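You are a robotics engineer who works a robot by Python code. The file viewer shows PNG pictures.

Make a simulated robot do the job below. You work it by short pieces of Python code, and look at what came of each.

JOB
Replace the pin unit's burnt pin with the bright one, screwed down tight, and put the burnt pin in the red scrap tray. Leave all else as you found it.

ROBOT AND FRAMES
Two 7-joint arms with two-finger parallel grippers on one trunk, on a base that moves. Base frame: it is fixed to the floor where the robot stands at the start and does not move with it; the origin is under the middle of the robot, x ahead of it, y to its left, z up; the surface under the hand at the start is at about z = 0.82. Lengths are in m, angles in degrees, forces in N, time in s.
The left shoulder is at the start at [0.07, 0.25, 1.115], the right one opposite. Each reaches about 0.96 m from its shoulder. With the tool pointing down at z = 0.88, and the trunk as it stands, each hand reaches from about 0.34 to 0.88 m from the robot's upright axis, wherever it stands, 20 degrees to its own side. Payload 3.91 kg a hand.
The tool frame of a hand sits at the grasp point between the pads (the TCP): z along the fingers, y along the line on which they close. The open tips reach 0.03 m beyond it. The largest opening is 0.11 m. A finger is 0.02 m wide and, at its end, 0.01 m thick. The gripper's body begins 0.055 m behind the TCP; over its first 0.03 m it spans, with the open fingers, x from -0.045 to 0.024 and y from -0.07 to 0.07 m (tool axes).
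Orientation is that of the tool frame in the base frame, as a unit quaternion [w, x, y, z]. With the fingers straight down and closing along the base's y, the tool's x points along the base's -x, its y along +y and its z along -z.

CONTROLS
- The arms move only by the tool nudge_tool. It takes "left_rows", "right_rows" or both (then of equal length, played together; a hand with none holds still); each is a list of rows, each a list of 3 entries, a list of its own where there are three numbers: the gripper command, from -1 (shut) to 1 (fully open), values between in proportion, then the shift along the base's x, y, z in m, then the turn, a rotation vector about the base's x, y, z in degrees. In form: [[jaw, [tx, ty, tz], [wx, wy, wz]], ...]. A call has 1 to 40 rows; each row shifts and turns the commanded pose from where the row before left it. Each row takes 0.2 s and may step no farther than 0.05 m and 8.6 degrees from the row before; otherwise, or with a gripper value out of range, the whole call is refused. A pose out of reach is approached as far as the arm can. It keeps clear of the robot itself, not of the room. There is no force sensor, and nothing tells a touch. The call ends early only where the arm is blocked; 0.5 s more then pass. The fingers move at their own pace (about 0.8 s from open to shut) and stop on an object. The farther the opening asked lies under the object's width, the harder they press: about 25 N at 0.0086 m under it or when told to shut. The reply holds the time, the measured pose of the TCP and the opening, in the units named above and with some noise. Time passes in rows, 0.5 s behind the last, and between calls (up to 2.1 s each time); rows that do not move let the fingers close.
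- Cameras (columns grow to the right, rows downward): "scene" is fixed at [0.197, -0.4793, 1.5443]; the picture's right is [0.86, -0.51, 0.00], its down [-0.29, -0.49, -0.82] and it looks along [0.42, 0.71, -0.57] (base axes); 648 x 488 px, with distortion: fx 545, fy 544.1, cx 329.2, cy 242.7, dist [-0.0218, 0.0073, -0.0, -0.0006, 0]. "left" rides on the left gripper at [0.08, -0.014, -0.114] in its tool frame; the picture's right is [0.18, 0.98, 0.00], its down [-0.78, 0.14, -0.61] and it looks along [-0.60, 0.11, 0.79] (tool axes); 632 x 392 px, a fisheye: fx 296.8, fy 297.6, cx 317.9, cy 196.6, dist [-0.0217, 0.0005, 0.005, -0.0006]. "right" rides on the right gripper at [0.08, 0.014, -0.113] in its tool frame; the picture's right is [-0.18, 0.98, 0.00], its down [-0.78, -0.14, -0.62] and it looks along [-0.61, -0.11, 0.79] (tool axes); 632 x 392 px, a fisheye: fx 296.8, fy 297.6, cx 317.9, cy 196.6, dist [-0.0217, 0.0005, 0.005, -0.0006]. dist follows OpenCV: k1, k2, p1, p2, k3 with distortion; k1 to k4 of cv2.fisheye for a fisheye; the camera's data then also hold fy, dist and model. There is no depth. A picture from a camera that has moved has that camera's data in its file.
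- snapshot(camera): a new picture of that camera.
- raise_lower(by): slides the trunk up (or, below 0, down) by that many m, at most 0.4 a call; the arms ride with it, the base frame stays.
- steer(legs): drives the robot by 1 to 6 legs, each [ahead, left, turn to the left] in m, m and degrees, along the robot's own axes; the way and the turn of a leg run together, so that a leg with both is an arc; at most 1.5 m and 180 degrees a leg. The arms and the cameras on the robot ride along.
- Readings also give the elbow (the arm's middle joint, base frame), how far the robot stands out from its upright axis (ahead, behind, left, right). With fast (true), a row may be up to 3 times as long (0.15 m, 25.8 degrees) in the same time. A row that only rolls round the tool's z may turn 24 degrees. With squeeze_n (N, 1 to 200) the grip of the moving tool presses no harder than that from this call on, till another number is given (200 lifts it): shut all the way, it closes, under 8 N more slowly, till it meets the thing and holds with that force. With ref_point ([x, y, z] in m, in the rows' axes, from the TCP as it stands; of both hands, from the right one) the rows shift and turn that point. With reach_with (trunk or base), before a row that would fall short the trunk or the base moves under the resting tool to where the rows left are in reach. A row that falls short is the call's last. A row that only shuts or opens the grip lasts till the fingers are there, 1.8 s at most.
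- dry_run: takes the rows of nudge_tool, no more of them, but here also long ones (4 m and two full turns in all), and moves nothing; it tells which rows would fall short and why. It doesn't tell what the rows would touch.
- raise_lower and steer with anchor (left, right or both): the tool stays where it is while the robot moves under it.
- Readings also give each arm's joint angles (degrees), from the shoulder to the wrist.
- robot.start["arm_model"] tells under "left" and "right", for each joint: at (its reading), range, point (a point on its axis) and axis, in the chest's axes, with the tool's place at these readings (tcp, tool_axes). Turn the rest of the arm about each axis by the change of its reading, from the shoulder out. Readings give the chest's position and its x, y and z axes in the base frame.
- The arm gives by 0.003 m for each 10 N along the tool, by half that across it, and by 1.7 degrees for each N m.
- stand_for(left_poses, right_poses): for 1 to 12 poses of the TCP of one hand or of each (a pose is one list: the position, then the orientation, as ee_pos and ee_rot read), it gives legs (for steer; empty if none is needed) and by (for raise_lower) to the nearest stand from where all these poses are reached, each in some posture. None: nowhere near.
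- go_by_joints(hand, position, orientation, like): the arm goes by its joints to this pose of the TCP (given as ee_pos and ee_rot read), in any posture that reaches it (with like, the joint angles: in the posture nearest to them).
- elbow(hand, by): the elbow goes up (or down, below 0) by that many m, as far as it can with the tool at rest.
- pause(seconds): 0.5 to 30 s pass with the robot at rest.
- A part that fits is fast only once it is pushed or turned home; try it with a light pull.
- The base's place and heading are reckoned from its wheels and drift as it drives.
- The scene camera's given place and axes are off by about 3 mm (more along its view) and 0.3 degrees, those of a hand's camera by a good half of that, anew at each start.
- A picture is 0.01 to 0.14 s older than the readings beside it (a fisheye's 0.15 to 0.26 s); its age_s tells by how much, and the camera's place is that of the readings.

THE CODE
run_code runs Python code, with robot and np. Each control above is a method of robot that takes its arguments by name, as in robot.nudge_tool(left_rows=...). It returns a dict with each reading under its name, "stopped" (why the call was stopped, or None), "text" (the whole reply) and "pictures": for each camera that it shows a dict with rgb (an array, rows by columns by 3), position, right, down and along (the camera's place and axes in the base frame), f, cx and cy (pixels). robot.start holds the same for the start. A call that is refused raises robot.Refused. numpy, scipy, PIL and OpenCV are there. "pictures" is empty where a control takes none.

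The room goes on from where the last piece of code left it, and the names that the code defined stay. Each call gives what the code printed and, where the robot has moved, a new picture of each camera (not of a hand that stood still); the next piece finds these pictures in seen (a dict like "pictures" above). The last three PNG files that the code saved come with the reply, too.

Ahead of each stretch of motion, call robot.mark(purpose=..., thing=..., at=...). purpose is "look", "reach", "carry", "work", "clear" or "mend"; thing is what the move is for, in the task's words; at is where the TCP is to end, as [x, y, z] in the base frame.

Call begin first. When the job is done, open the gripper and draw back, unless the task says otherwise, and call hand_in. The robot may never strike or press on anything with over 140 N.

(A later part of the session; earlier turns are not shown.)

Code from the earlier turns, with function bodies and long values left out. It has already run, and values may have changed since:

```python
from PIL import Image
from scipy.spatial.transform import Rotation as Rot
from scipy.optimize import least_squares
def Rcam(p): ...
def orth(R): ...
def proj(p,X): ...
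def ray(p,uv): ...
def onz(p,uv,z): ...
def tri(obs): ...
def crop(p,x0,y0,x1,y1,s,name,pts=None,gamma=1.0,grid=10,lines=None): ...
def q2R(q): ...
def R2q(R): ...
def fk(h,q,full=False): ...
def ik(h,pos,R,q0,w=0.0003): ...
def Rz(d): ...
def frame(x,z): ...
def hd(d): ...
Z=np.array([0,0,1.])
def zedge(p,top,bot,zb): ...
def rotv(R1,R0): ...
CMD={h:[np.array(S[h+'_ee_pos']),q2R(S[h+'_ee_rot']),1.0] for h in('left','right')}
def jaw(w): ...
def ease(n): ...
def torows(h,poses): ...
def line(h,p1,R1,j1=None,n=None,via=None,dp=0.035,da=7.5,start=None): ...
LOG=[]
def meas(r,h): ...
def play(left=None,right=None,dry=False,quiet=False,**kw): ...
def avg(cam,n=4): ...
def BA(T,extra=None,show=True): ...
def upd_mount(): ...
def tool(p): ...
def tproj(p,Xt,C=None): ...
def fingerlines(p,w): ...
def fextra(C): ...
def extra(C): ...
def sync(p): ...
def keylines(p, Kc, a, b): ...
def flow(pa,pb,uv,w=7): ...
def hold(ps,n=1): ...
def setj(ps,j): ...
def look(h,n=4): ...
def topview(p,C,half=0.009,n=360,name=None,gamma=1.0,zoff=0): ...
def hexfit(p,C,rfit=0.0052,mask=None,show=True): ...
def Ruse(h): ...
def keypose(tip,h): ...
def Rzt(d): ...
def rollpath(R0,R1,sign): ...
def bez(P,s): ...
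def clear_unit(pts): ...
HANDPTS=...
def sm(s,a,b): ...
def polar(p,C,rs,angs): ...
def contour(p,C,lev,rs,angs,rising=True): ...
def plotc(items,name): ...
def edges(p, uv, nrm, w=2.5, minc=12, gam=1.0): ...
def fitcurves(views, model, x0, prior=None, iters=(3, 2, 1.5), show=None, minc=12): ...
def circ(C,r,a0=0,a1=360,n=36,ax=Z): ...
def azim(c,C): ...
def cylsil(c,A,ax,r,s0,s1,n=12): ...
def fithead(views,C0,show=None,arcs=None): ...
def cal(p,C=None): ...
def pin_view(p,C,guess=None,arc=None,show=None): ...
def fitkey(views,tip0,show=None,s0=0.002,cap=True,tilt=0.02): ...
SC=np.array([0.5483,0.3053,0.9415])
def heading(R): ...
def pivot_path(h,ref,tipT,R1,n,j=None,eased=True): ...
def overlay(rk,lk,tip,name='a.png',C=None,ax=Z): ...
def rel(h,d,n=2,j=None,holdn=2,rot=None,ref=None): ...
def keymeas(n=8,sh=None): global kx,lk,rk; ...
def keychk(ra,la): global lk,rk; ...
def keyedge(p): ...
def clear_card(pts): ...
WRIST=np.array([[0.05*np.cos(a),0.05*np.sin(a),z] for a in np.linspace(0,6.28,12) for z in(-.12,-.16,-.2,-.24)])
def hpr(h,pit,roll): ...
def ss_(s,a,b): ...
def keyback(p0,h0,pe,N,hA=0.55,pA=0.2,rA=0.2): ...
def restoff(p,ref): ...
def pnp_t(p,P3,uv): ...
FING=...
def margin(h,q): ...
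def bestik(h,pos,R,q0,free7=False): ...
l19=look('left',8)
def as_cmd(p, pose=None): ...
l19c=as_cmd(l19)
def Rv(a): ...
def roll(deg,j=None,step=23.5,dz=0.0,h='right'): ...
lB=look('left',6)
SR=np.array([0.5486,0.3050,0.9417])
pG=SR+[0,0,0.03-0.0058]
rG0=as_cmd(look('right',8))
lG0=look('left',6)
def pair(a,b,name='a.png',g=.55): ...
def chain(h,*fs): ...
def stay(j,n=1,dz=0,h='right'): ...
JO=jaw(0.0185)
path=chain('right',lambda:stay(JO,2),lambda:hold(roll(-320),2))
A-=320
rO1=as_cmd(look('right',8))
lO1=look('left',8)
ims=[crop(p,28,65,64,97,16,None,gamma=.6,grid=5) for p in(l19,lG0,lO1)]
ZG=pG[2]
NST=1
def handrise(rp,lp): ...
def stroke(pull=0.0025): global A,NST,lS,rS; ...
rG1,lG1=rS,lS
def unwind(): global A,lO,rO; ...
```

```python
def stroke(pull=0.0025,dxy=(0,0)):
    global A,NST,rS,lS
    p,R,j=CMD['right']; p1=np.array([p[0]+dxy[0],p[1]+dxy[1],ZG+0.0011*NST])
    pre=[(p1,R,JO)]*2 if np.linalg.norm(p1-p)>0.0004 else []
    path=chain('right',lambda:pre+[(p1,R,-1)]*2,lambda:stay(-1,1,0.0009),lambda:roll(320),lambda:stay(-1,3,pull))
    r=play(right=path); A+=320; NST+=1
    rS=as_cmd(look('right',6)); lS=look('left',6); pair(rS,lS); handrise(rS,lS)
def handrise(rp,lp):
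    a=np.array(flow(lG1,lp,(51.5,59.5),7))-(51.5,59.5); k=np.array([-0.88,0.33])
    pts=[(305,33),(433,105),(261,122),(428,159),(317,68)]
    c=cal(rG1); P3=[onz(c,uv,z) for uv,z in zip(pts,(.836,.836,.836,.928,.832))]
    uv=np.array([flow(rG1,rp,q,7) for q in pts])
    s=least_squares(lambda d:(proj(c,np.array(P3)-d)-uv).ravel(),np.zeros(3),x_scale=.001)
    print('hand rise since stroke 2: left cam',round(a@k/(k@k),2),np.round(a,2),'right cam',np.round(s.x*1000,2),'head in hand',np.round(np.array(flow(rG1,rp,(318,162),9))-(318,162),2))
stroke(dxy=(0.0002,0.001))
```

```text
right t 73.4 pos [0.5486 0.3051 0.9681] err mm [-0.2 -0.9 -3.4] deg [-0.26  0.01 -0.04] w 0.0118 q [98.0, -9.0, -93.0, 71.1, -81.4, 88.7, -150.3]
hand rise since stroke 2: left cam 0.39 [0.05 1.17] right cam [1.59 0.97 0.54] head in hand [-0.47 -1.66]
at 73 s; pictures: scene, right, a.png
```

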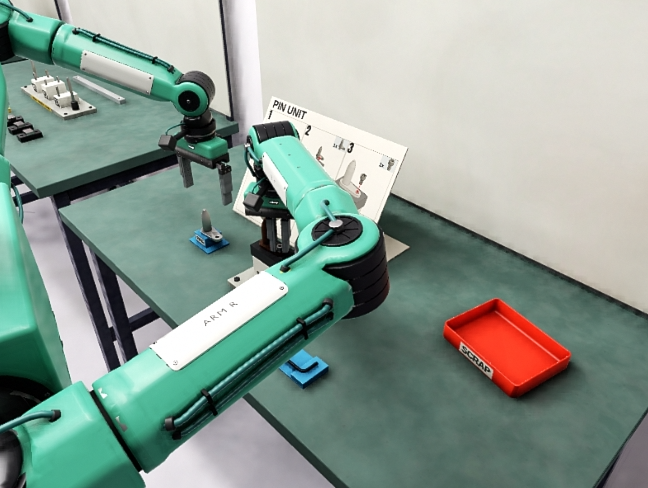

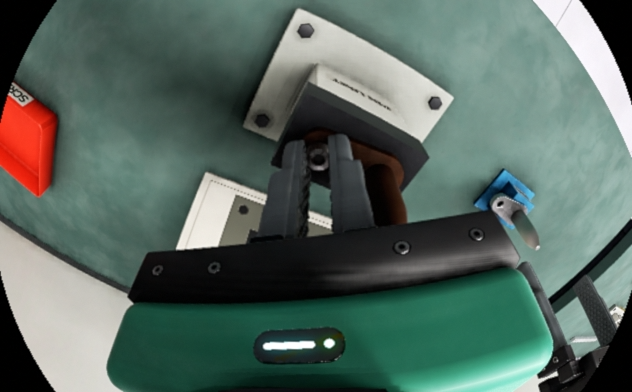

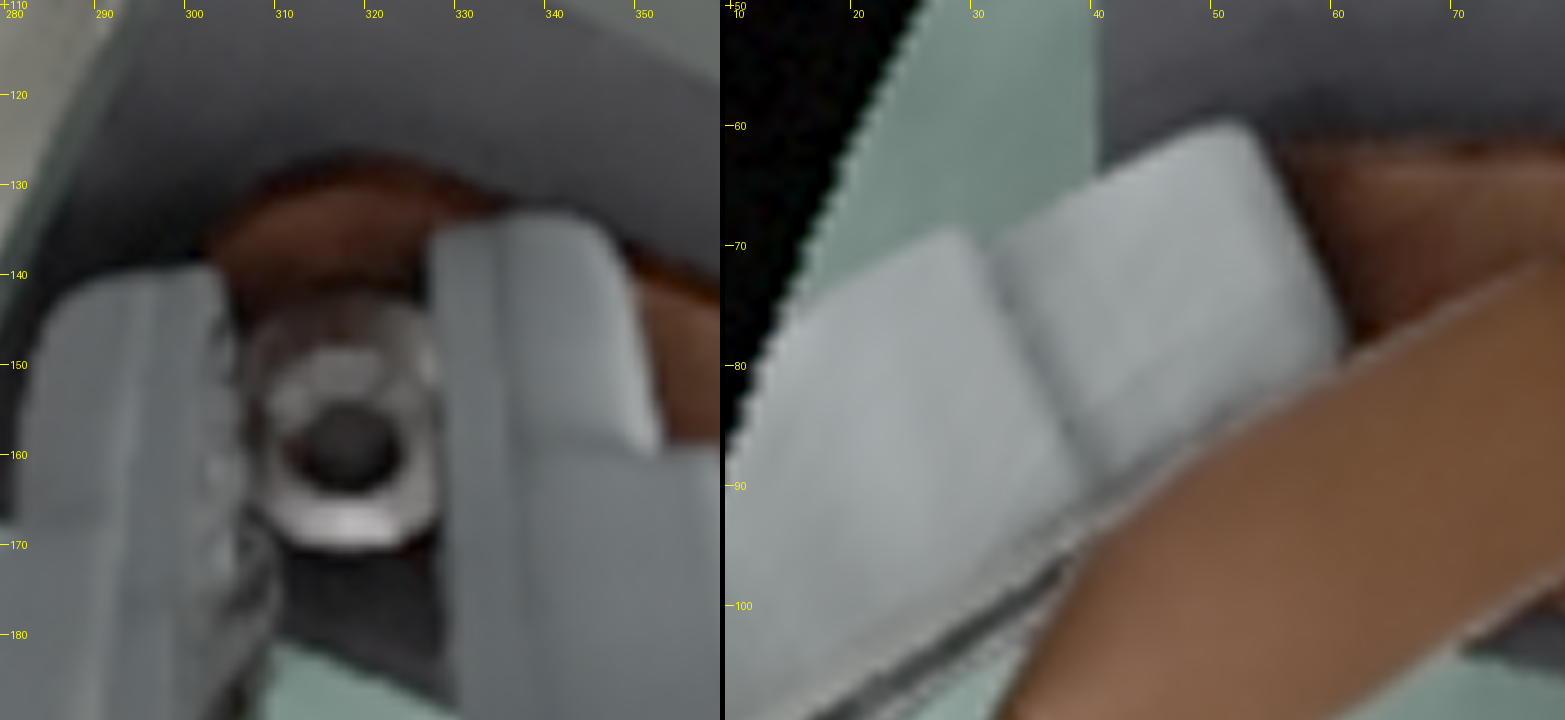

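```python
x=unwind()
d=np.clip(x[:2]-CMD['right'][0][:2],-.0008,.0008); d=d if np.linalg.norm(d)>0.0005 else np.zeros(2)
stroke(dxy=d)
```

```text
right t 77.8 pos [0.5492 0.305  0.9697] err mm [ 0.4 -1.   0.5] deg [-0.16  0.16 -0.28] w 0.0185 q [117.4, -14.5, -119.1, 70.9, -50.5, 69.0, 160.6]
head offset from the hand axis [-1.13  0.2 ] r 6.65 0.41 L head [-1.65  2.08]
right t 82.5 pos [0.5489 0.3045 0.9687] err mm [ 0.9 -1.7 -3.9] deg [-0.26  0.01  0.11] w 0.0118 q [97.7, -9.1, -92.6, 71.0, -81.8, 89.2, -150.5]
hand rise since stroke 2: left cam 1.71 [-1.1   1.64] right cam [1.6  0.97 2.4 ] head in hand [-0.4  -2.26]
at 83 s; pictures: scene, a.png
```

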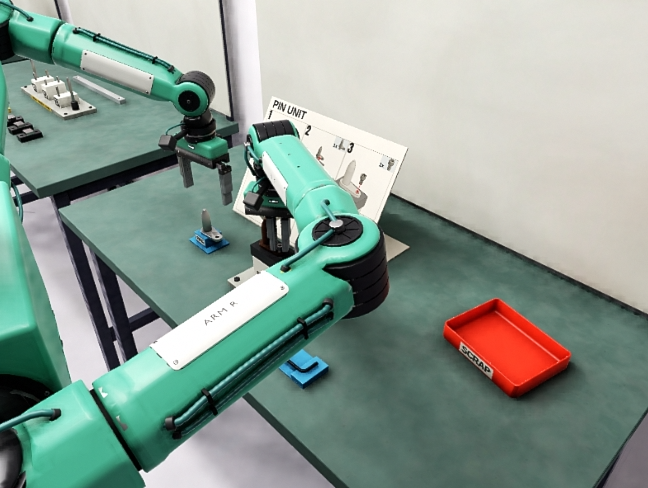

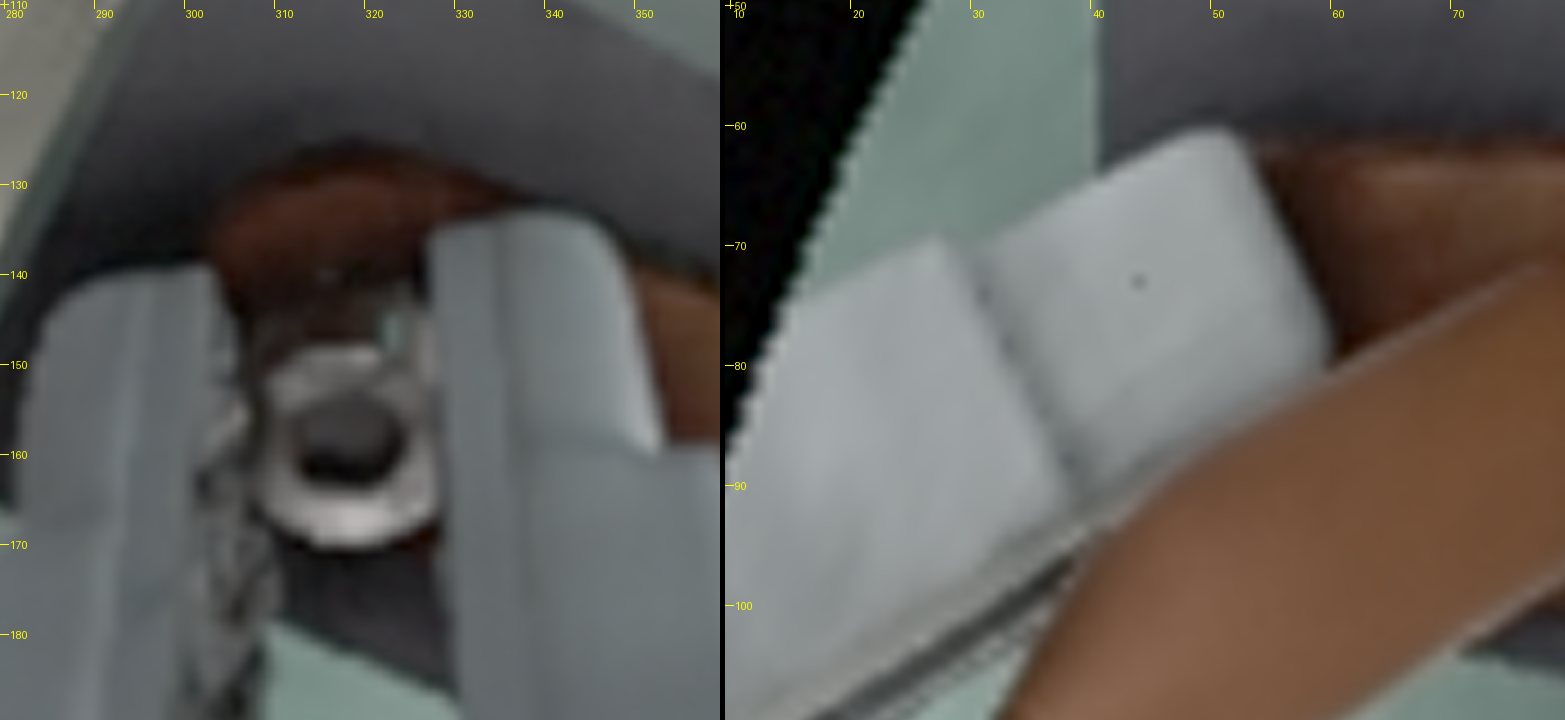

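```python
x=unwind()
d=np.clip(0.7*(x[:2]-CMD['right'][0][:2]),-.0008,.0008); d=d if np.linalg.norm(d)>0.0005 else np.zeros(2)
stroke(dxy=d)
```

```text
right t 86.9 pos [0.5485 0.3055 0.971 ] err mm [ 0.5 -0.7  0.7] deg [-0.16 -0.   -0.04] w 0.0189 q [117.1, -14.3, -118.2, 70.9, -51.5, 69.7, 161.2]
head offset from the hand axis [0.04 0.29] r 6.56 0.24 L head [-2.12  1.51]
right t 91.3 pos [0.5472 0.3062 0.9736] err mm [-0.8 -0.  -0.1] deg [-0.05  0.1   0.11] w 0.0123 q [97.9, -9.0, -92.4, 71.2, -81.6, 89.1, -150.4]
hand rise since stroke 2: left cam 4.0 [-3.02  2.65] right cam [2.04 2.23 5.06] head in hand [-0.59 -3.73]
at 91 s; pictures: scene, right, a.png
```

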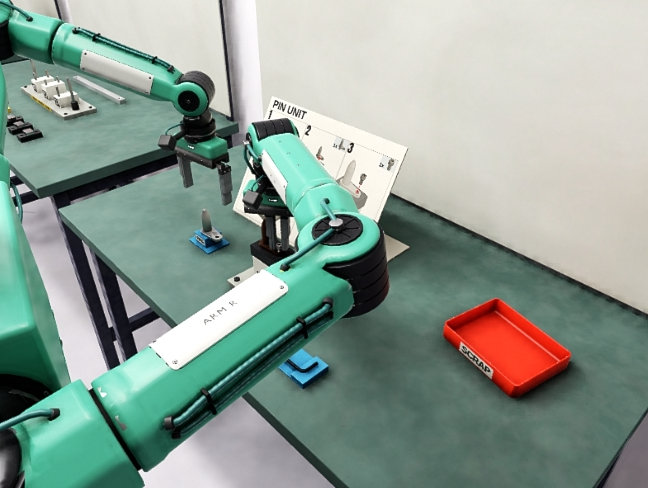

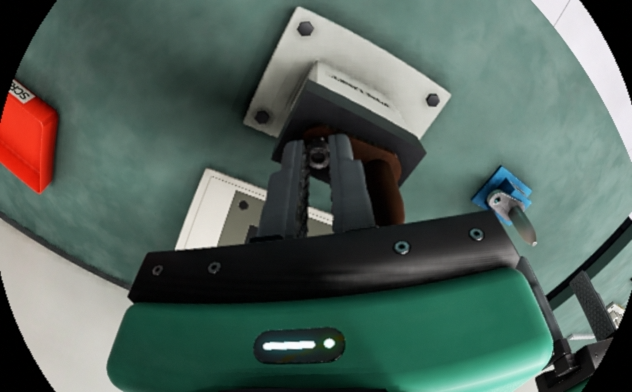

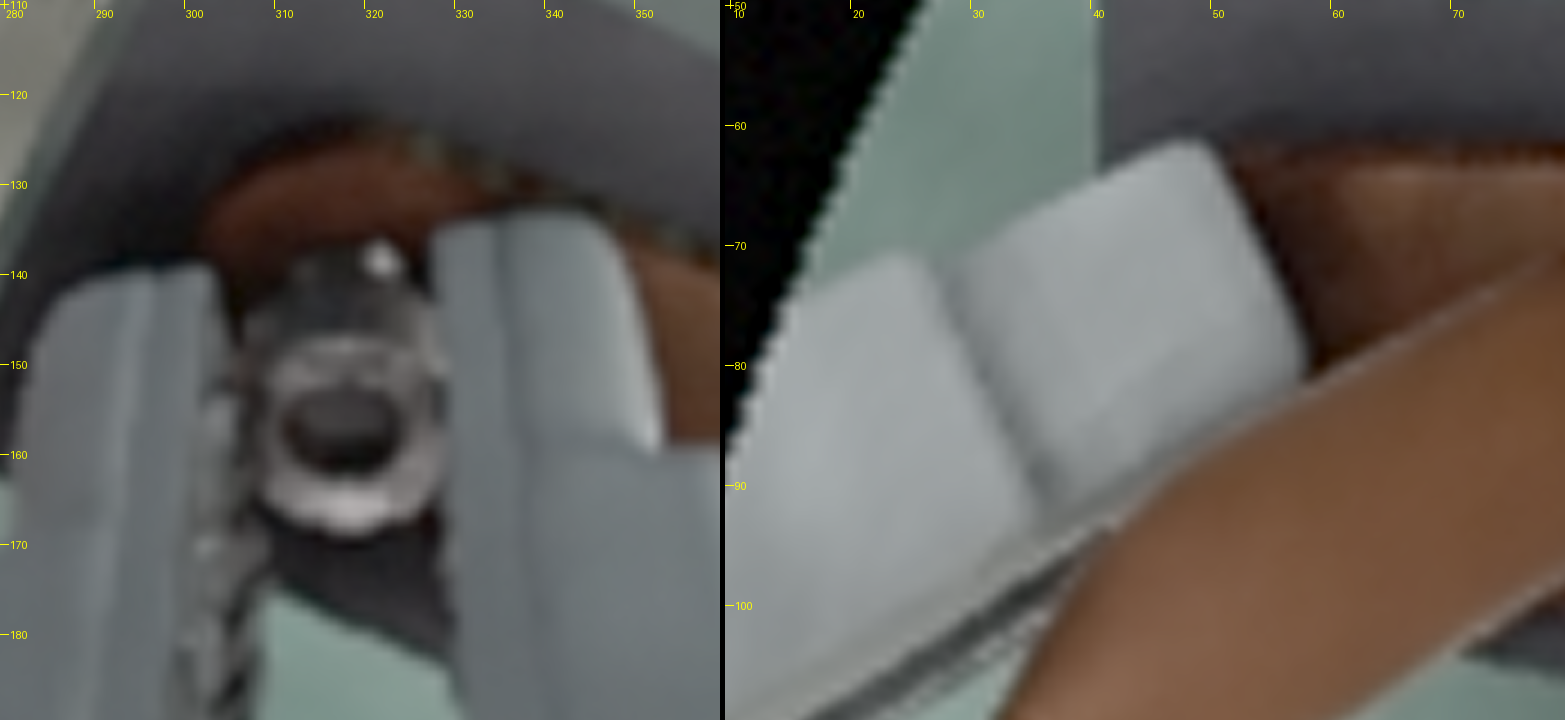

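```python
SREF=dict(p=CMD['right'][0].copy(),R=CMD['right'][1].copy(),A=A,r=rS,l=lS,q=LOG[-1]['right_joint angles']); print(SREF['p'],A)
robot.mark(purpose='carry',thing='screw, held aside',at=[0.45,0.08,1.02])
r=play(right=rel('right',[0,0,0.016],4,holdn=2))
rU=as_cmd(look('right',10)); lU=look('left',10)
SREF['pU']=CMD['right'][0].copy(); SREF['rU']=rU; SREF['lU']=lU
ia=crop(rU,280,90,360,180,9,None,gamma=.5); ib=crop(lU,10,50,80,110,12,None,gamma=.6)
im=Image.new('RGB',(1565,810)); im.paste(ia,(0,0)); im.paste(ib,(725,0)); im.save('a.png')
```

```text
[0.548  0.3062 0.9737] 230.2
right t 92.6 pos [0.5475 0.3054 0.9896] err mm [-0.5 -0.8 -0.1] deg [-0.05  0.1  -0.04] w 0.0123 q [99.1, -9.1, -91.5, 70.6, -80.8, 90.2, -150.6]
at 93 s; pictures: scene, right, a.png
```

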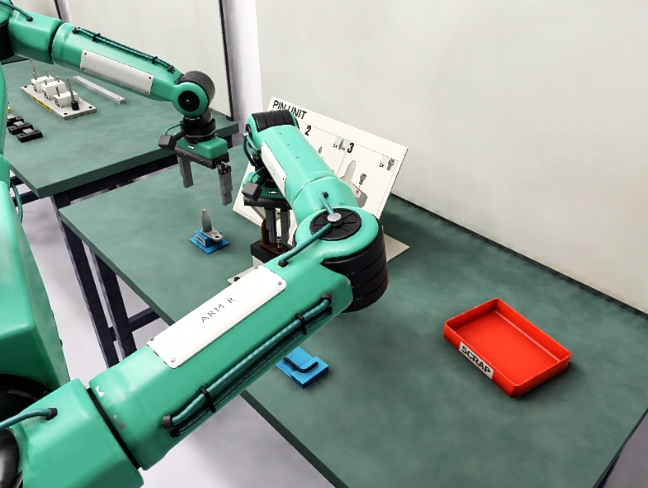

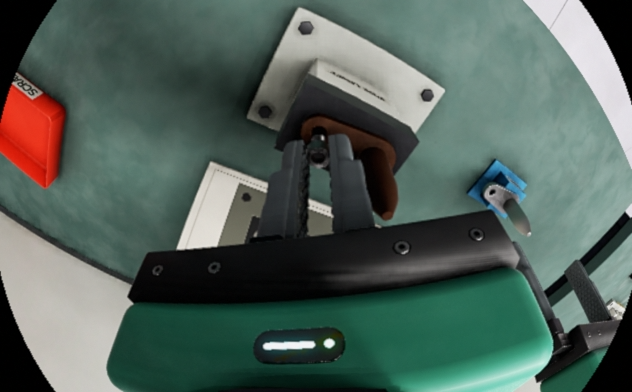

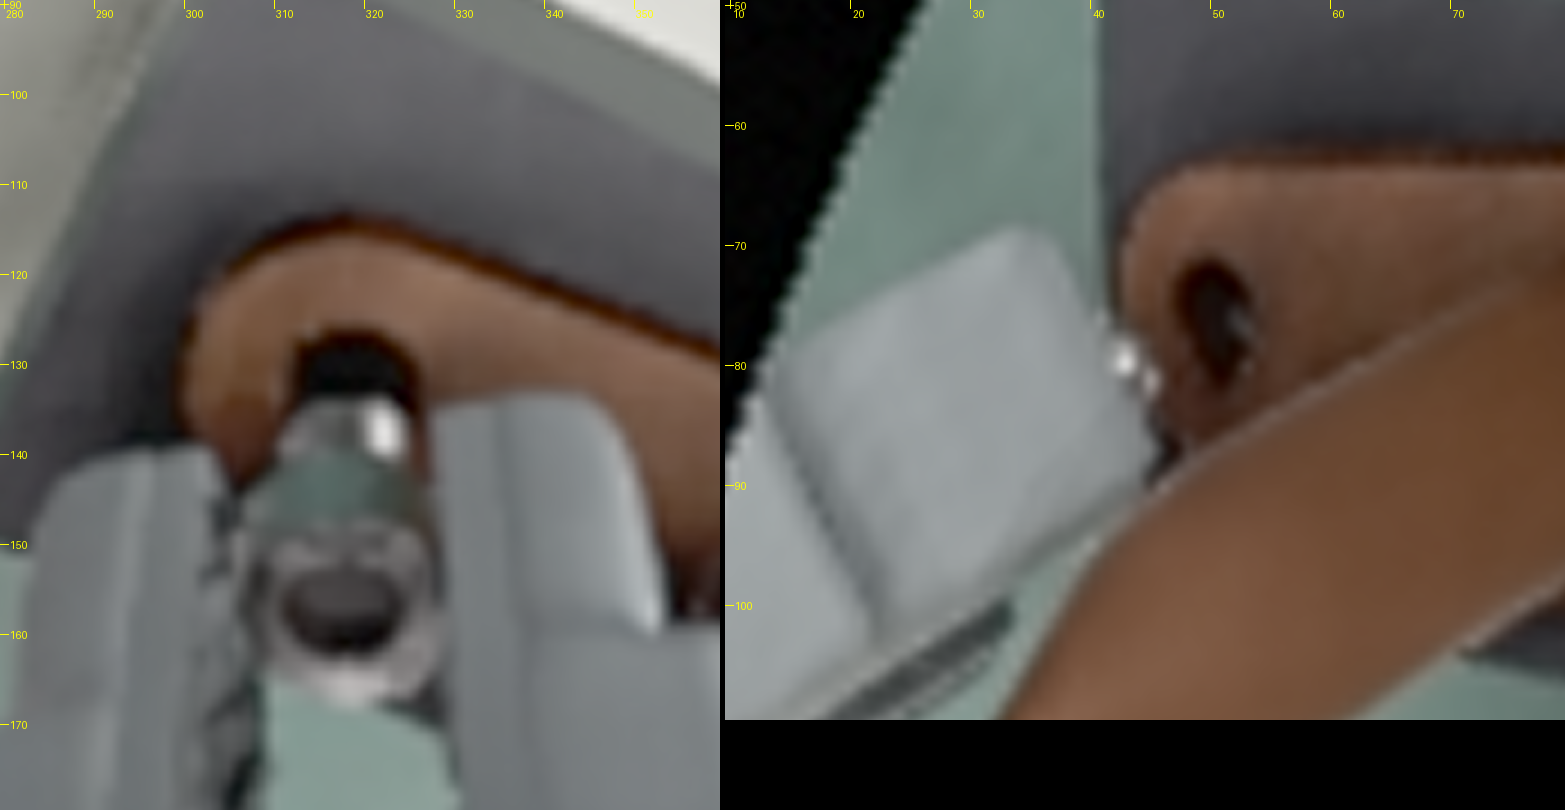

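```python
lUc=as_cmd(lU)
print('old tip',onz(cal(lUc),(34.7,112.5),0.9886),'hole',onz(cal(lUc),(50.3,76.5),0.9337),'new tip',onz(cal(lUc),(364,141),0.9099),'new hole',onz(cal(lUc),(315.3,101.3),0.855))
crop(lUc,290,55,410,155,9,'a.png',gamma=.8)
OLD=np.array([0.5388,0.3438])
pRp=np.array([0.45,0.08,1.02]); N=16
p0=CMD['right'][0]; pr=[(bez([p0,p0+[0,-0.06,0.02],pRp],s),Rv(A-35*s),-1) for s in ease(12)]; pr=hold(pr,N-12+1)
q0=CMD['left'][0]; pLp=np.r_[OLD,1.03]
pl=[(q0,CMD['left'][1],1.0)]*3+[(bez([q0,q0+[0.01,-0.05,0.05],pLp+[0,0.02,0.02],pLp],s),Rv(201.9+(250-201.9)*s),jaw(0.04)) for s in ease(N-3)]; pl=hold(pl,1)
print([round(np.linalg.norm((a[0]-b[0])[:2])*1000) for a,b in zip(pl,pr)])
print([round(clear_unit(np.vstack([HANDPTS,FING*[1,1.5,1]])@R.T+p)*1000) for p,R,_ in pl])
play(left=pl,right=pr,dry=True);
```

```text
old tip [0.5403 0.3439 0.9886] hole [0.549  0.3042 0.9337] new tip [0.4877 0.568  0.9099] new hole [0.4972 0.5288 0.855 ]
[228, 235, 247, 260, 271, 279, 283, 291, 302, 309, 310, 304, 291, 284, 280, 278, 278]
[126, 126, 126, 125, 121, 114, 96, 77, 57, 39, 27, 23, 19, 15, 14, 13, 13]
every row is in reach
at 93 s; pictures: scene, a.png
```

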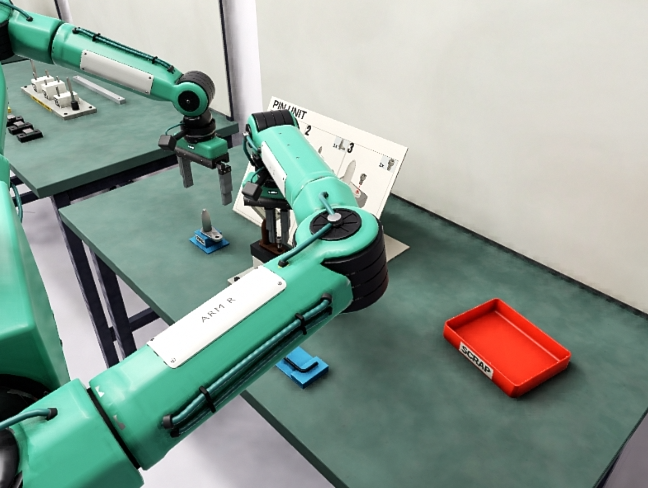

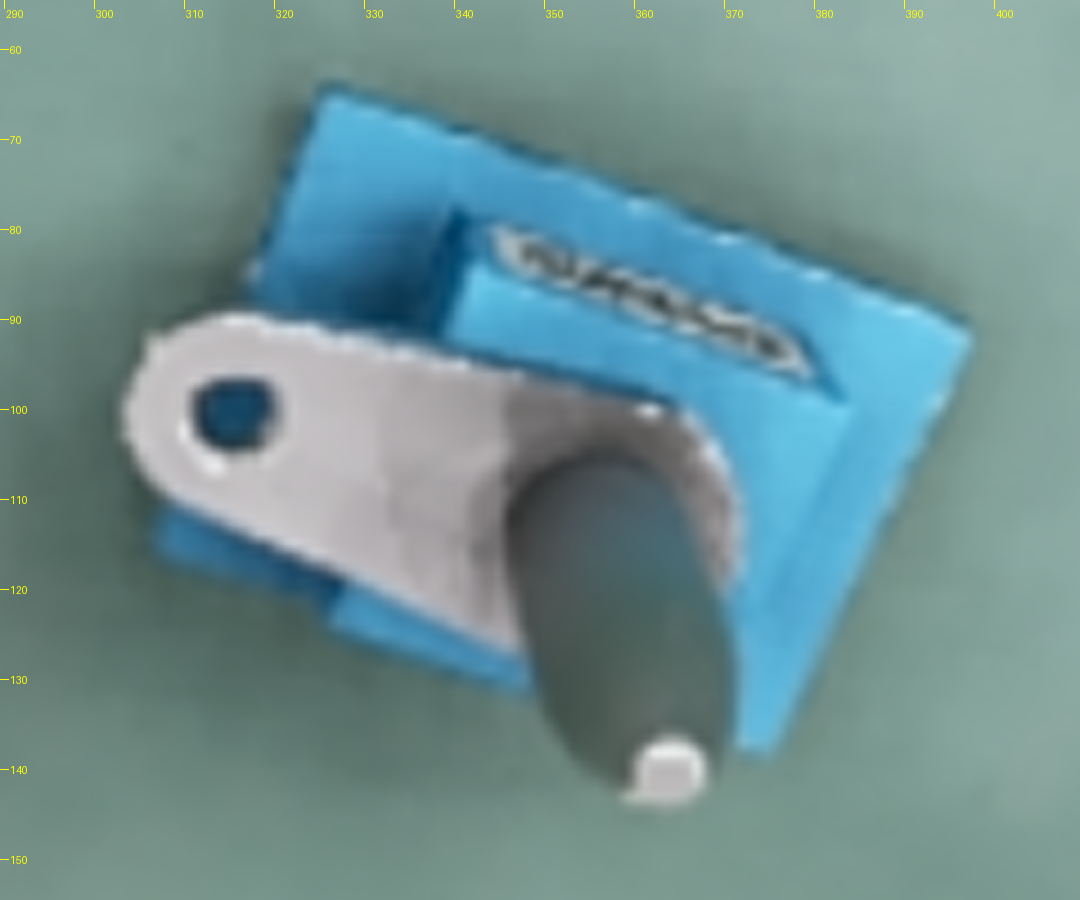

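```python
robot.mark(purpose='reach',thing='burnt pin',at=[0.5395,0.3438,0.97])
r=play(left=hold(pl,1),right=hold(pr,1)); A-=35
lP0=as_cmd(look('left',8)); rP0=as_cmd(look('right',6))
print(tool(lP0)[0],np.degrees(rotv(meas(r,'left')[1],CMD['left'][1])))
crop(lP0,230,20,410,200,6,'a.png',gamma=.7,pts=proj(cal(lP0),[[0.5395,0.3438,0.9886],[0.549,0.3045,0.9337]]))
```

```text
left t 96.3 pos [0.5395 0.3446 1.0299] err mm [ 0.7  0.8 -0.1] deg [-0.01  0.41  0.05] w 0.0409 q [-45.8, 138.9, 48.9, 109.2, 118.6, -73.2, 122.0]
right t 96.3 pos [0.4487 0.0783 1.0204] err mm [-1.3 -1.7  0.4] deg [-0.05  0.34  0.09] w 0.0123 q [105.3, 25.2, -90.7, 115.8, -74.9, 89.3, -105.0]
[0.5388 0.3438 1.03  ] [-0.0094  0.413   0.0497]
at 96 s; pictures: scene, right, left, a.png
```

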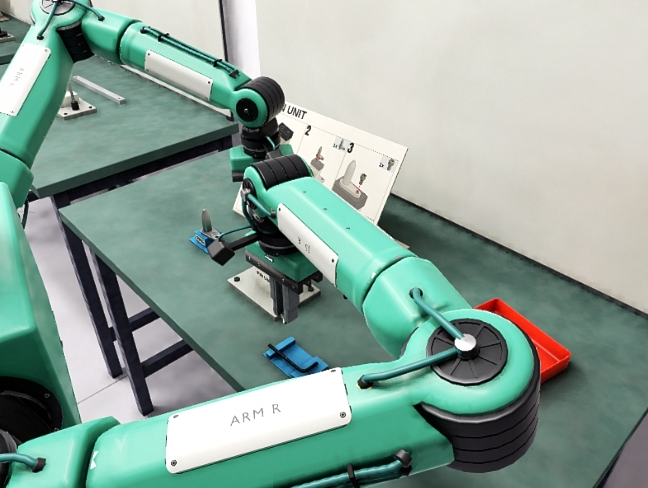

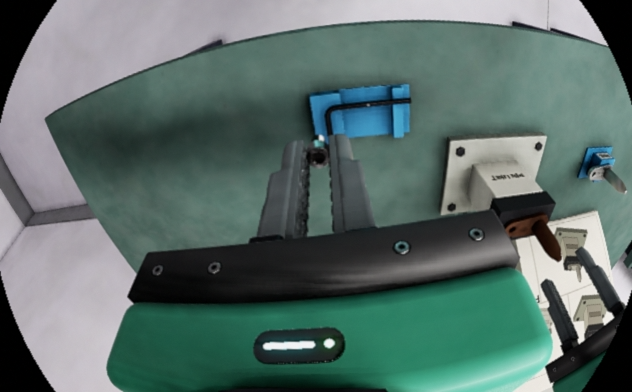

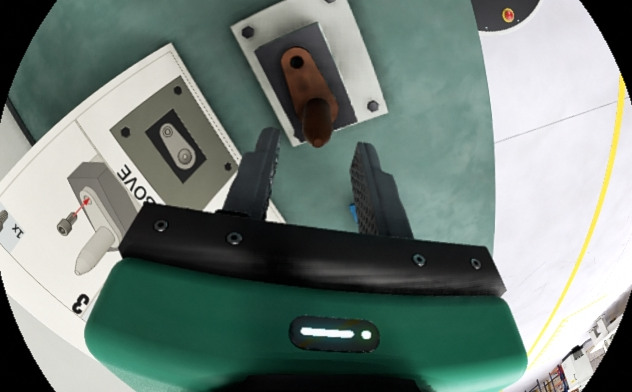

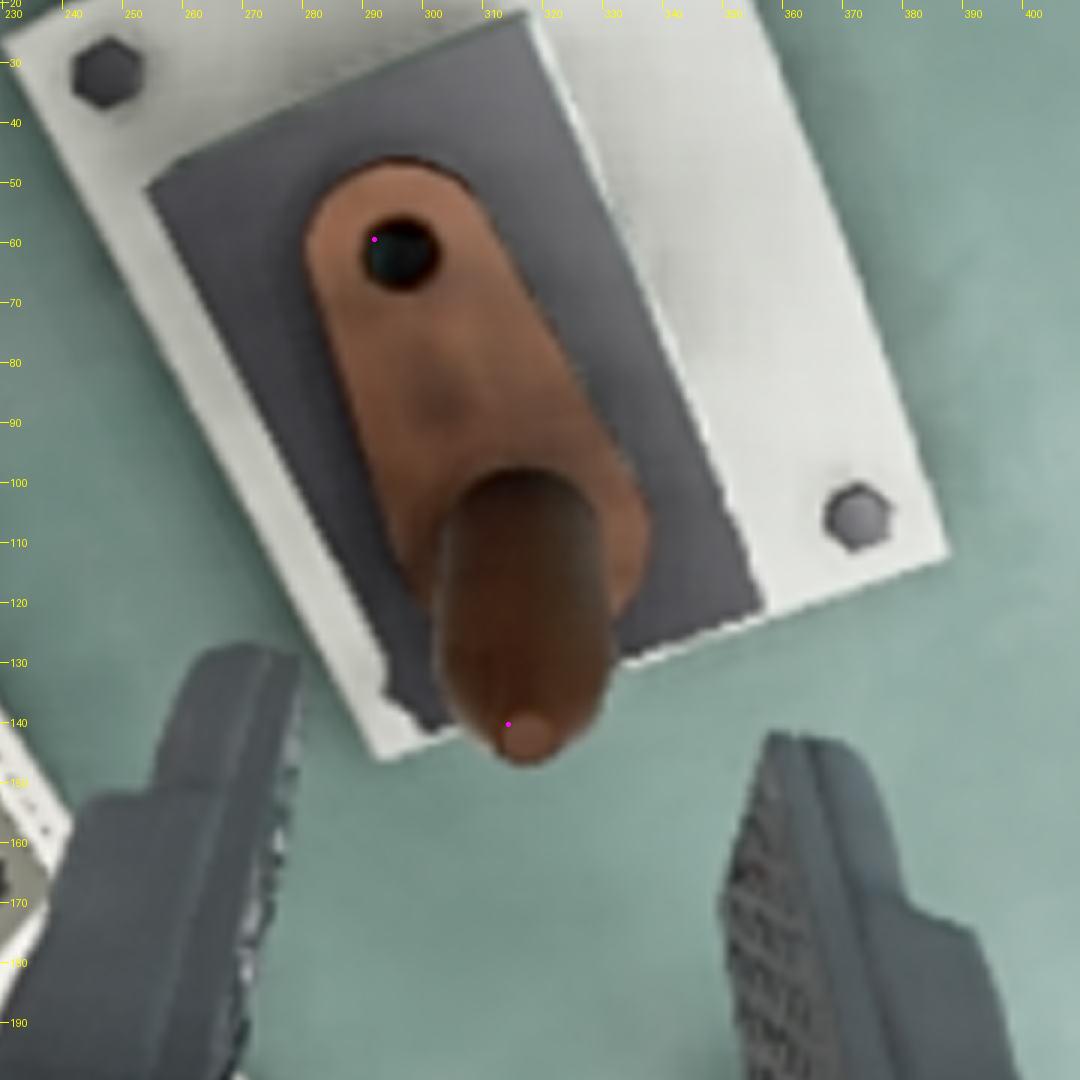

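```python
PD=dict(H=0.055,L=0.040,rh=0.0045,r1=0.0115,r2=0.016,rp=0.010,rt=0.0026)
def pinmodel(c,B,yaw,D,tilt=(0,0),parts='thebs'):
    # B: pin axis at the flange's top, yaw: heading from pin to hole
    Rt=Rot.from_rotvec([tilt[0],tilt[1],0]).as_matrix(); ax=Rt@Z; d=Rt@hd(yaw); Hc=B+D['L']*d; a=azim(c,B); L=[]
    if 't' in parts: L.append(circ(B+D['H']*ax,D['rt'],0,340,16,ax))
    if 'h' in parts: L.append(circ(Hc,D['rh'],0,345,24,ax))
    if 'e' in parts:
        al=np.degrees(np.arccos((D['r2']-D['r1'])/D['L']))
        L.append(circ(Hc,D['r1'],yaw-al,yaw+al,20,ax))
        for sg in(1,-1):
            n=Rt@hd(yaw+sg*al); L.append(np.linspace(Hc+D['r1']*n,Hc+D['r1']*n+0.7*(B+D['r2']*n-Hc-D['r1']*n),14))
    if 'b' in parts: L.append(circ(B,D['rp'],a-50,a+50,12,ax))
    if 's' in parts: L+=cylsil(c,B,ax,D['rp'],0.008,0.03,10)
    return L
def fitpin(views,B0,yaw0,free=(),show='a.png',parts='thebs',zs=0.002,tilt=None,minc=6,iters=(4,3,2,1.5)):
    def m(x,i,c):
        D=dict(PD); D.update({k:x[6+j] for j,k in enumerate(free)})
        return pinmodel(c,x[:3],x[3]*1000,D,x[4:6]*10,parts if isinstance(parts,str) else parts[i])
    x0=np.r_[B0,yaw0/1000,0,0,[PD[k] for k in free]]
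    x,e=fitcurves(views,m,x0,lambda x:np.r_[(x[2]-B0[2])/zs,x[4:6]*10/np.radians(tilt or 0.05),(x[6:]-x0[6:])/0.0007],iters=iters,show=show,minc=minc)
    print('base',np.round(x[:3]*1000,2),'yaw',round(x[3]*1000,2),'tilt',np.round(np.degrees(x[4:6]*10),2),{k:round(x[6+j]*1000,2) for j,k in enumerate(free)},'rms',round(e,2)); return x
Rt_=Rot.from_rotvec(np.radians([0,0.35,0])).as_matrix()
lP0t=as_cmd(lP0,(CMD['left'][0],Rt_@CMD['left'][1]))
B0=onz(cal(lP0t),(317.3,142.3),0.9886); print(B0,onz(cal(lP0t),(296.3,62),0.9336))
x=fitpin([lP0t],np.r_[B0[:2],0.9336],283,free=('rh','r1','r2','rp','rt','H'))
```

```text
[0.5378 0.3454 0.9886] [0.5458 0.3069 0.9336]
base [538.18 346.19 932.68] yaw 281.16 tilt [-0.01 -0.08] {'rh': np.float64(4.91), 'r1': np.float64(10.8), 'r2': np.float64(15.6), 'rp': np.float64(9.88), 'rt': np.float64(2.97), 'H': np.float64(55.46)} rms 0.48
at 96 s; pictures: a.png
```

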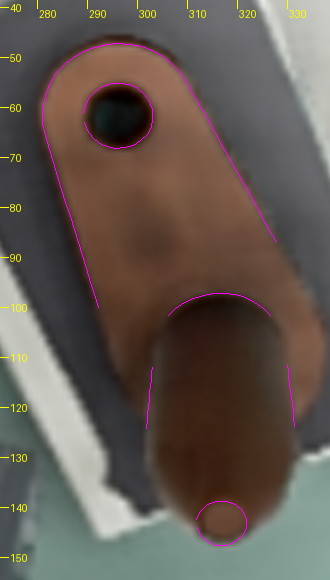

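```python
PD.update(rh=0.0048,r1=0.011,r2=0.0157,rp=0.0099,rt=0.0029)
CMD['left'][1]=Rt_@CMD['left'][1]
pLg=np.array([0.538,0.3459,0.970]); RLg=Rv(250)
r=play(left=hold(line('left',pLg,RLg,n=6),2))
lP1=as_cmd(look('left',8))
x1=fitpin([lP1],np.array([0.538,0.3459,0.9333]),281.5,parts='thebs')
print('in tool',RLg.T@(x1[:3]-pLg))
```

```text
left t 98.0 pos [0.5383 0.3451 0.97  ] err mm [ 0.3 -0.8  0. ] deg [ 0.23 -0.12  0.05] w 0.0409 q [-49.9, 139.4, 45.2, 111.7, 113.1, -66.1, 124.5]
base [538.82 345.4  933.85] yaw 280.87 tilt [-0.15  0.01] {} rms 0.54
in tool [ 0.0002 -0.0009  0.0361]
at 98 s; pictures: scene, left, a.png
```

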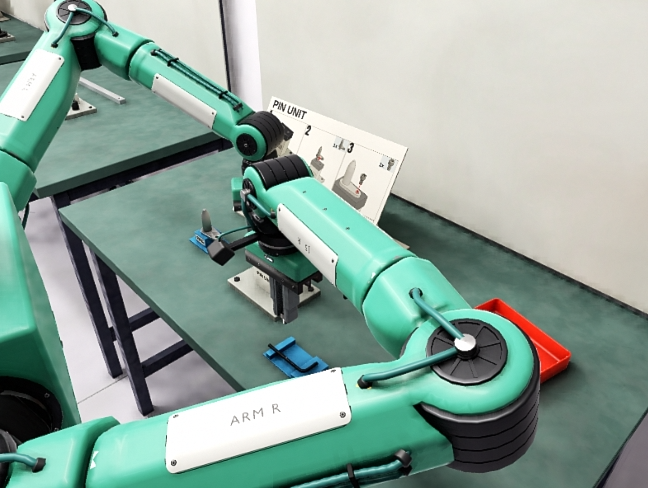

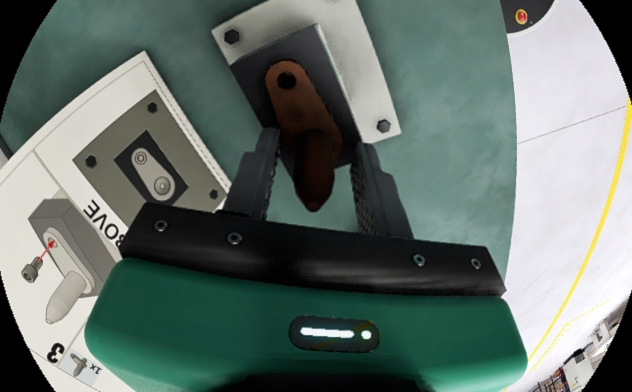

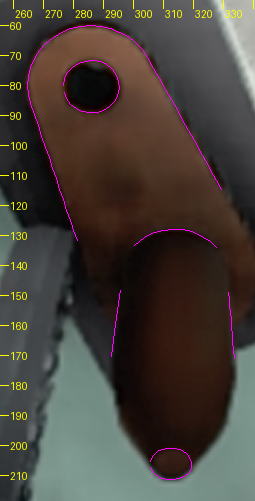

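```python
pLg=pLg-0.0008*RLg[:,1]
r=play(left=[(pLg,RLg,jaw(0.026))]*2+[(pLg,RLg,-1)]*3)
lP2=as_cmd(look('left',12)); rP2=as_cmd(look('right',8))
x2=fitpin([lP2],x1[:3],281,parts='the')
print('in tool',RLg.T@(x2[:3]-pLg))
PREF=dict(p=pLg.copy(),R=RLg.copy(),l=lP2,r=rP2,x=x2,q=r['left_joint angles'])
crop(lP2,225,15,405,225,5,'b.png',gamma=.6)
```

```text
left t 99.6 pos [0.5392 0.3448 0.9698] err mm [ 0.4 -0.8 -0.2] deg [ 0.07 -0.09  0.05] w 0.0195 q [-49.9, 139.4, 45.2, 111.6, 113.3, -66.1, 124.3]
base [537.98 345.8  933.46] yaw 281.79 tilt [-0.01  0.01] {} rms 0.45
in tool [0.0001 0.0008 0.0365]
at 100 s; pictures: scene, left, a.png, b.png
```

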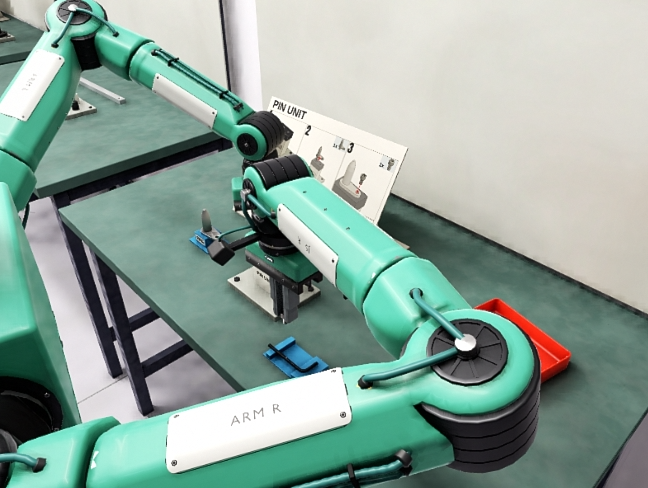

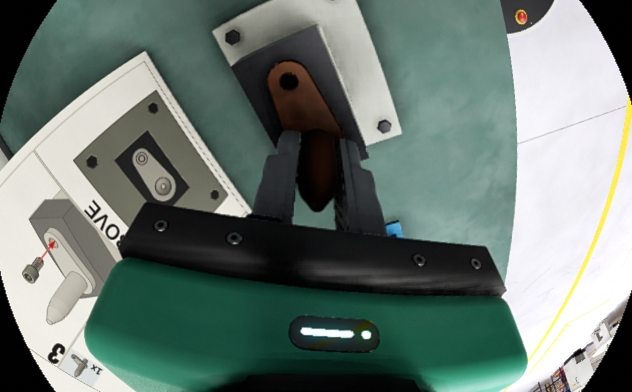

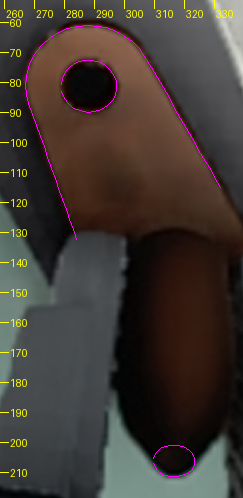

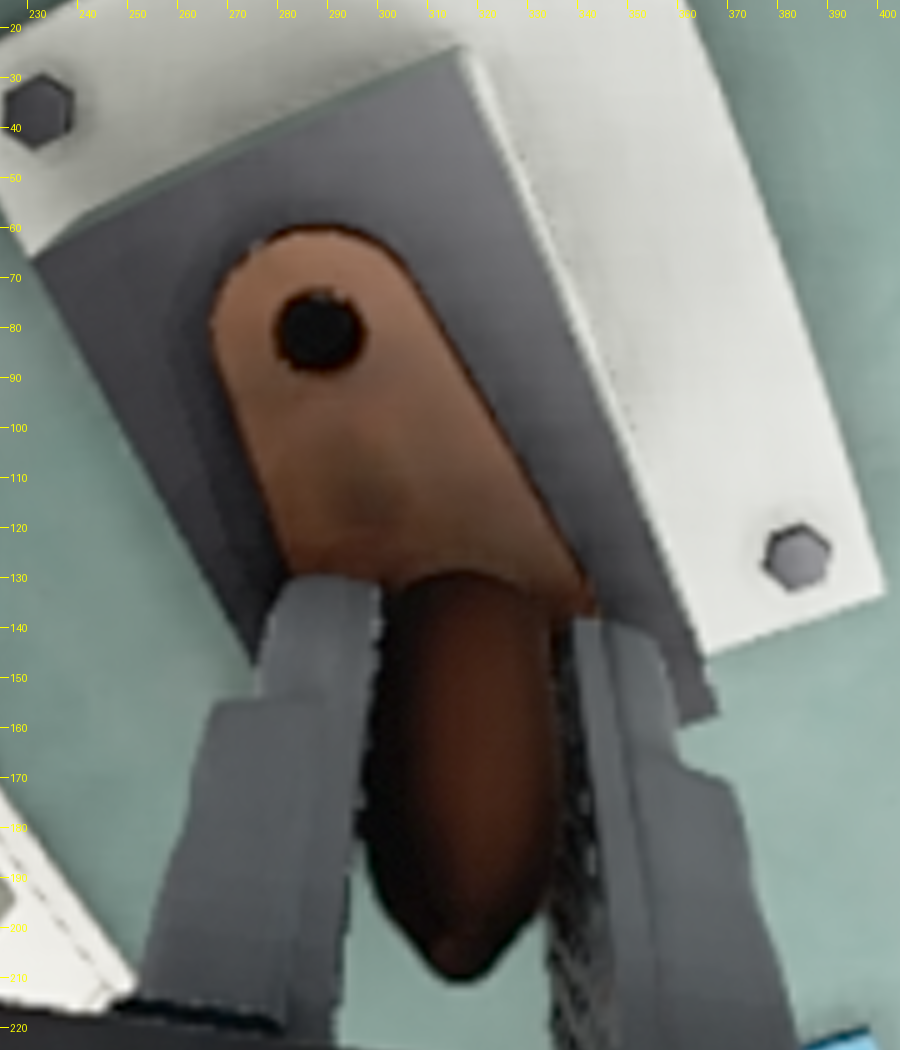

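```python
robot.mark(purpose='carry',thing='burnt pin to the scrap tray',at=[0.80,0.0,0.89])
path=[(pLg+[0,0,d],RLg,-1) for d in(0.002,0.005,0.009,0.014,0.020,0.026,0.030,0.032)]
r=play(left=hold(path,1))
lP3=as_cmd(look('left',10)); rP3=as_cmd(look('right',10))
PREF['pU']=CMD['left'][0].copy(); PREF['lU']=lP3; PREF['rU']=rP3
crop(lP3,225,15,405,225,5,'a.png',gamma=.6); crop(rP3,480,180,600,290,8,'b.png',gamma=.6)
```

```text
left t 101.5 pos [0.5384 0.345  1.0016] err mm [-0.4 -0.6 -0.4] deg [0.19 0.13 0.05] w 0.0195 q [-47.6, 138.8, 47.2, 110.7, 115.8, -69.9, 123.1]
at 102 s; pictures: scene, left, a.png, b.png
```

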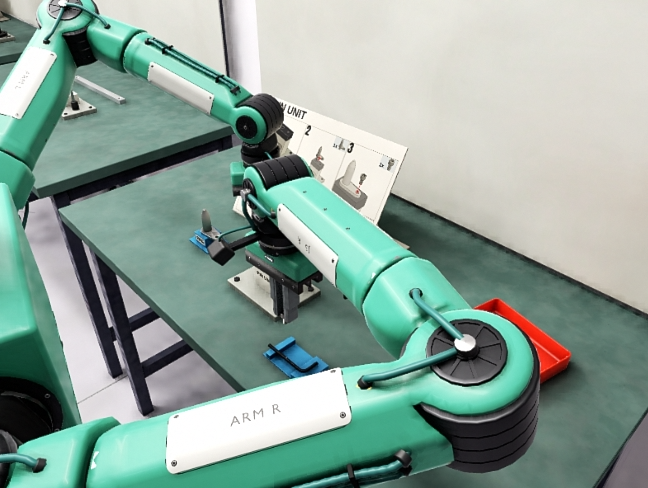

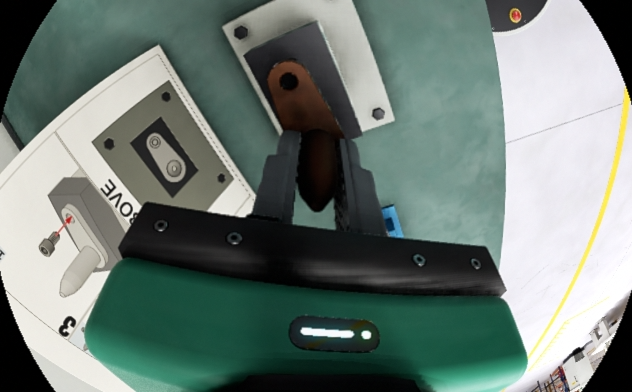

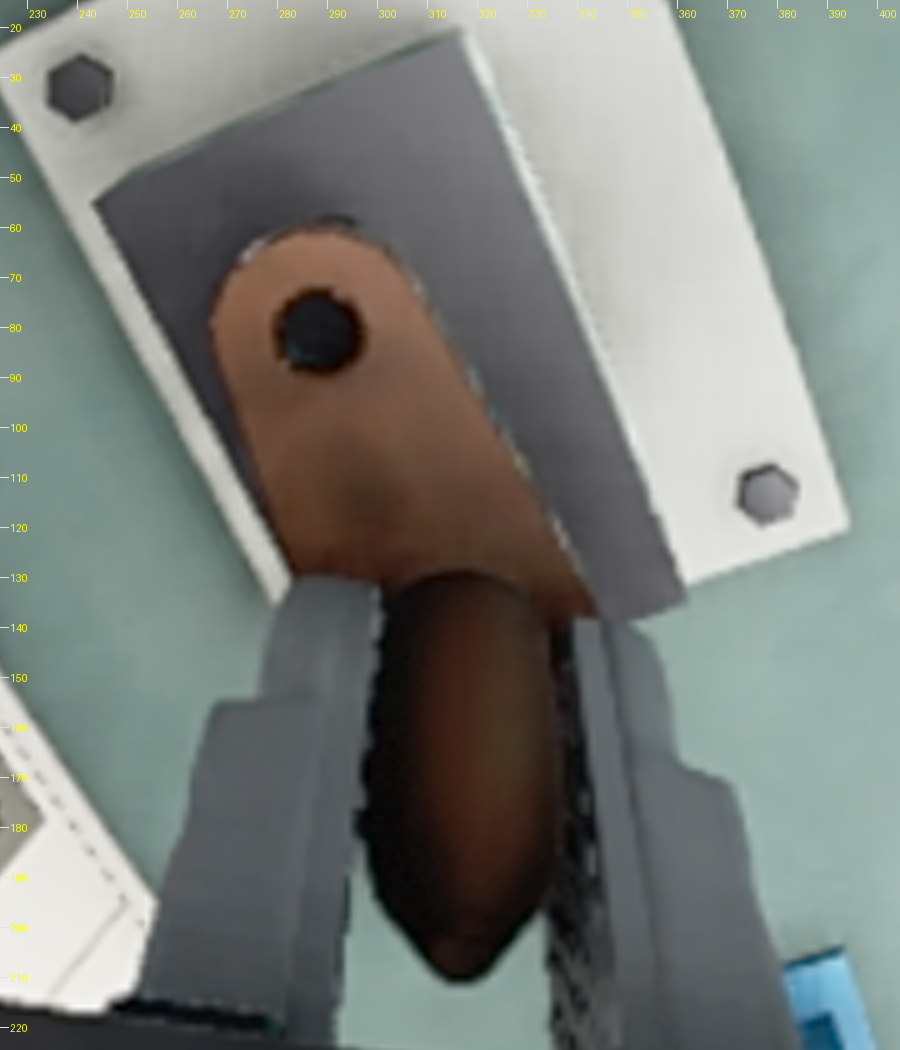

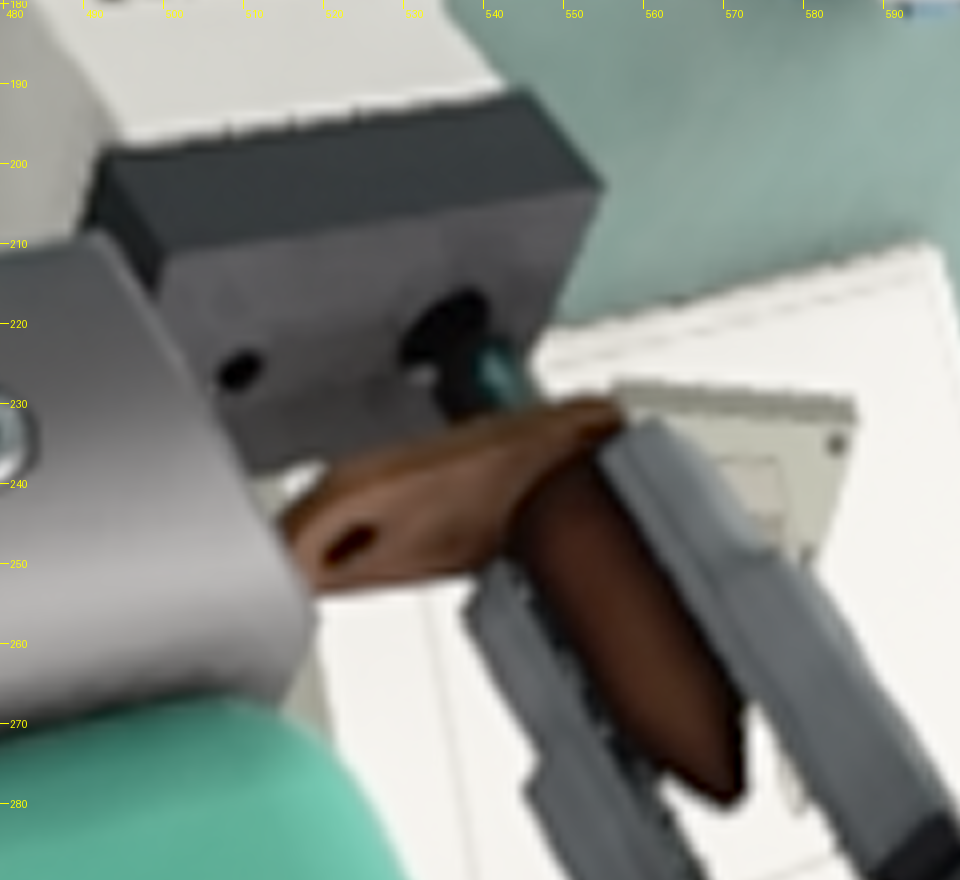

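```python
SPG=np.array([0,0,0.0625]); FL=155.0
Rtray=Rot.from_rotvec(np.radians(24)*hd(FL+90)).as_matrix()@Rv(FL-31.8)
print('tool z',Rtray[:,2])
fe=np.array([0.051*np.cos(np.radians(31.8)),-0.051*np.sin(np.radians(31.8)),0.0425]); print('flange dir now',RLg@fe)
se=SPG+0.007*np.array([np.cos(np.radians(31.8)),-np.sin(np.radians(31.8)),0])
pT=np.array([0.835,-0.025,0.8235])-Rtray@se; print(pT,pT+Rtray@fe)
p0,R0,_=CMD['left']; pe=pT+[0,0,0.012]
fR,ph=rollpath(R0,Rtray,+1); print(ph)
path=[(bez([p0,p0+[0.08,-0.04,0.03],[0.74,0.12,1.02],pe+[0,0,0.08],pe],s),fR(s),-1) for s in ease(21)]
PINPTS=np.array([SPG,fe])
rw=torows('left',path); print(max(np.linalg.norm(a[1]) for a in rw),max(np.linalg.norm(a[2]) for a in rw))
print([round(clear_card(np.vstack([HANDPTS,PINPTS,WRIST])@R.T+p)*1000) for p,R,_ in path])
print([round((p+R@SPG)[2],3) for p,R,_ in path])
play(left=path+[(pT,Rtray,-1)],dry=True);
```

```text
tool z [ 0.3686 -0.1719 -0.9135]
flange dir now [ 0.0104 -0.0499 -0.0425]
[ 0.8178 -0.017   0.8834] [ 0.7912 -0.0046  0.8239]
126.80000000000003
0.035249171966069005 7.169360868173829
Traceback (most recent call last):
  File "code69", line 13, in <module>
    print([round(clear_card(np.vstack([HANDPTS,PINPTS,WRIST])@R.T+p)*1000) for p,R,_ in path])
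                 ~~~~~~~~~~^^^^^^^^^^^^^^^^^^^^^^^^^^^^^^^^^^^^^^^^^
  File "code37", line 8, in clear_card
    q=np.atleast_2d(pts)-cBR; a,b,c=q@e1,q@e2,q@e3
                                         ~^~~
ValueError: matmul: Input operand 1 does not have enough dimensions (has 0, gufunc core with signature (n?,k),(k,m?)->(n?,m?) requires 1)
at 102 s; pictures: none, as the robot has not moved
```

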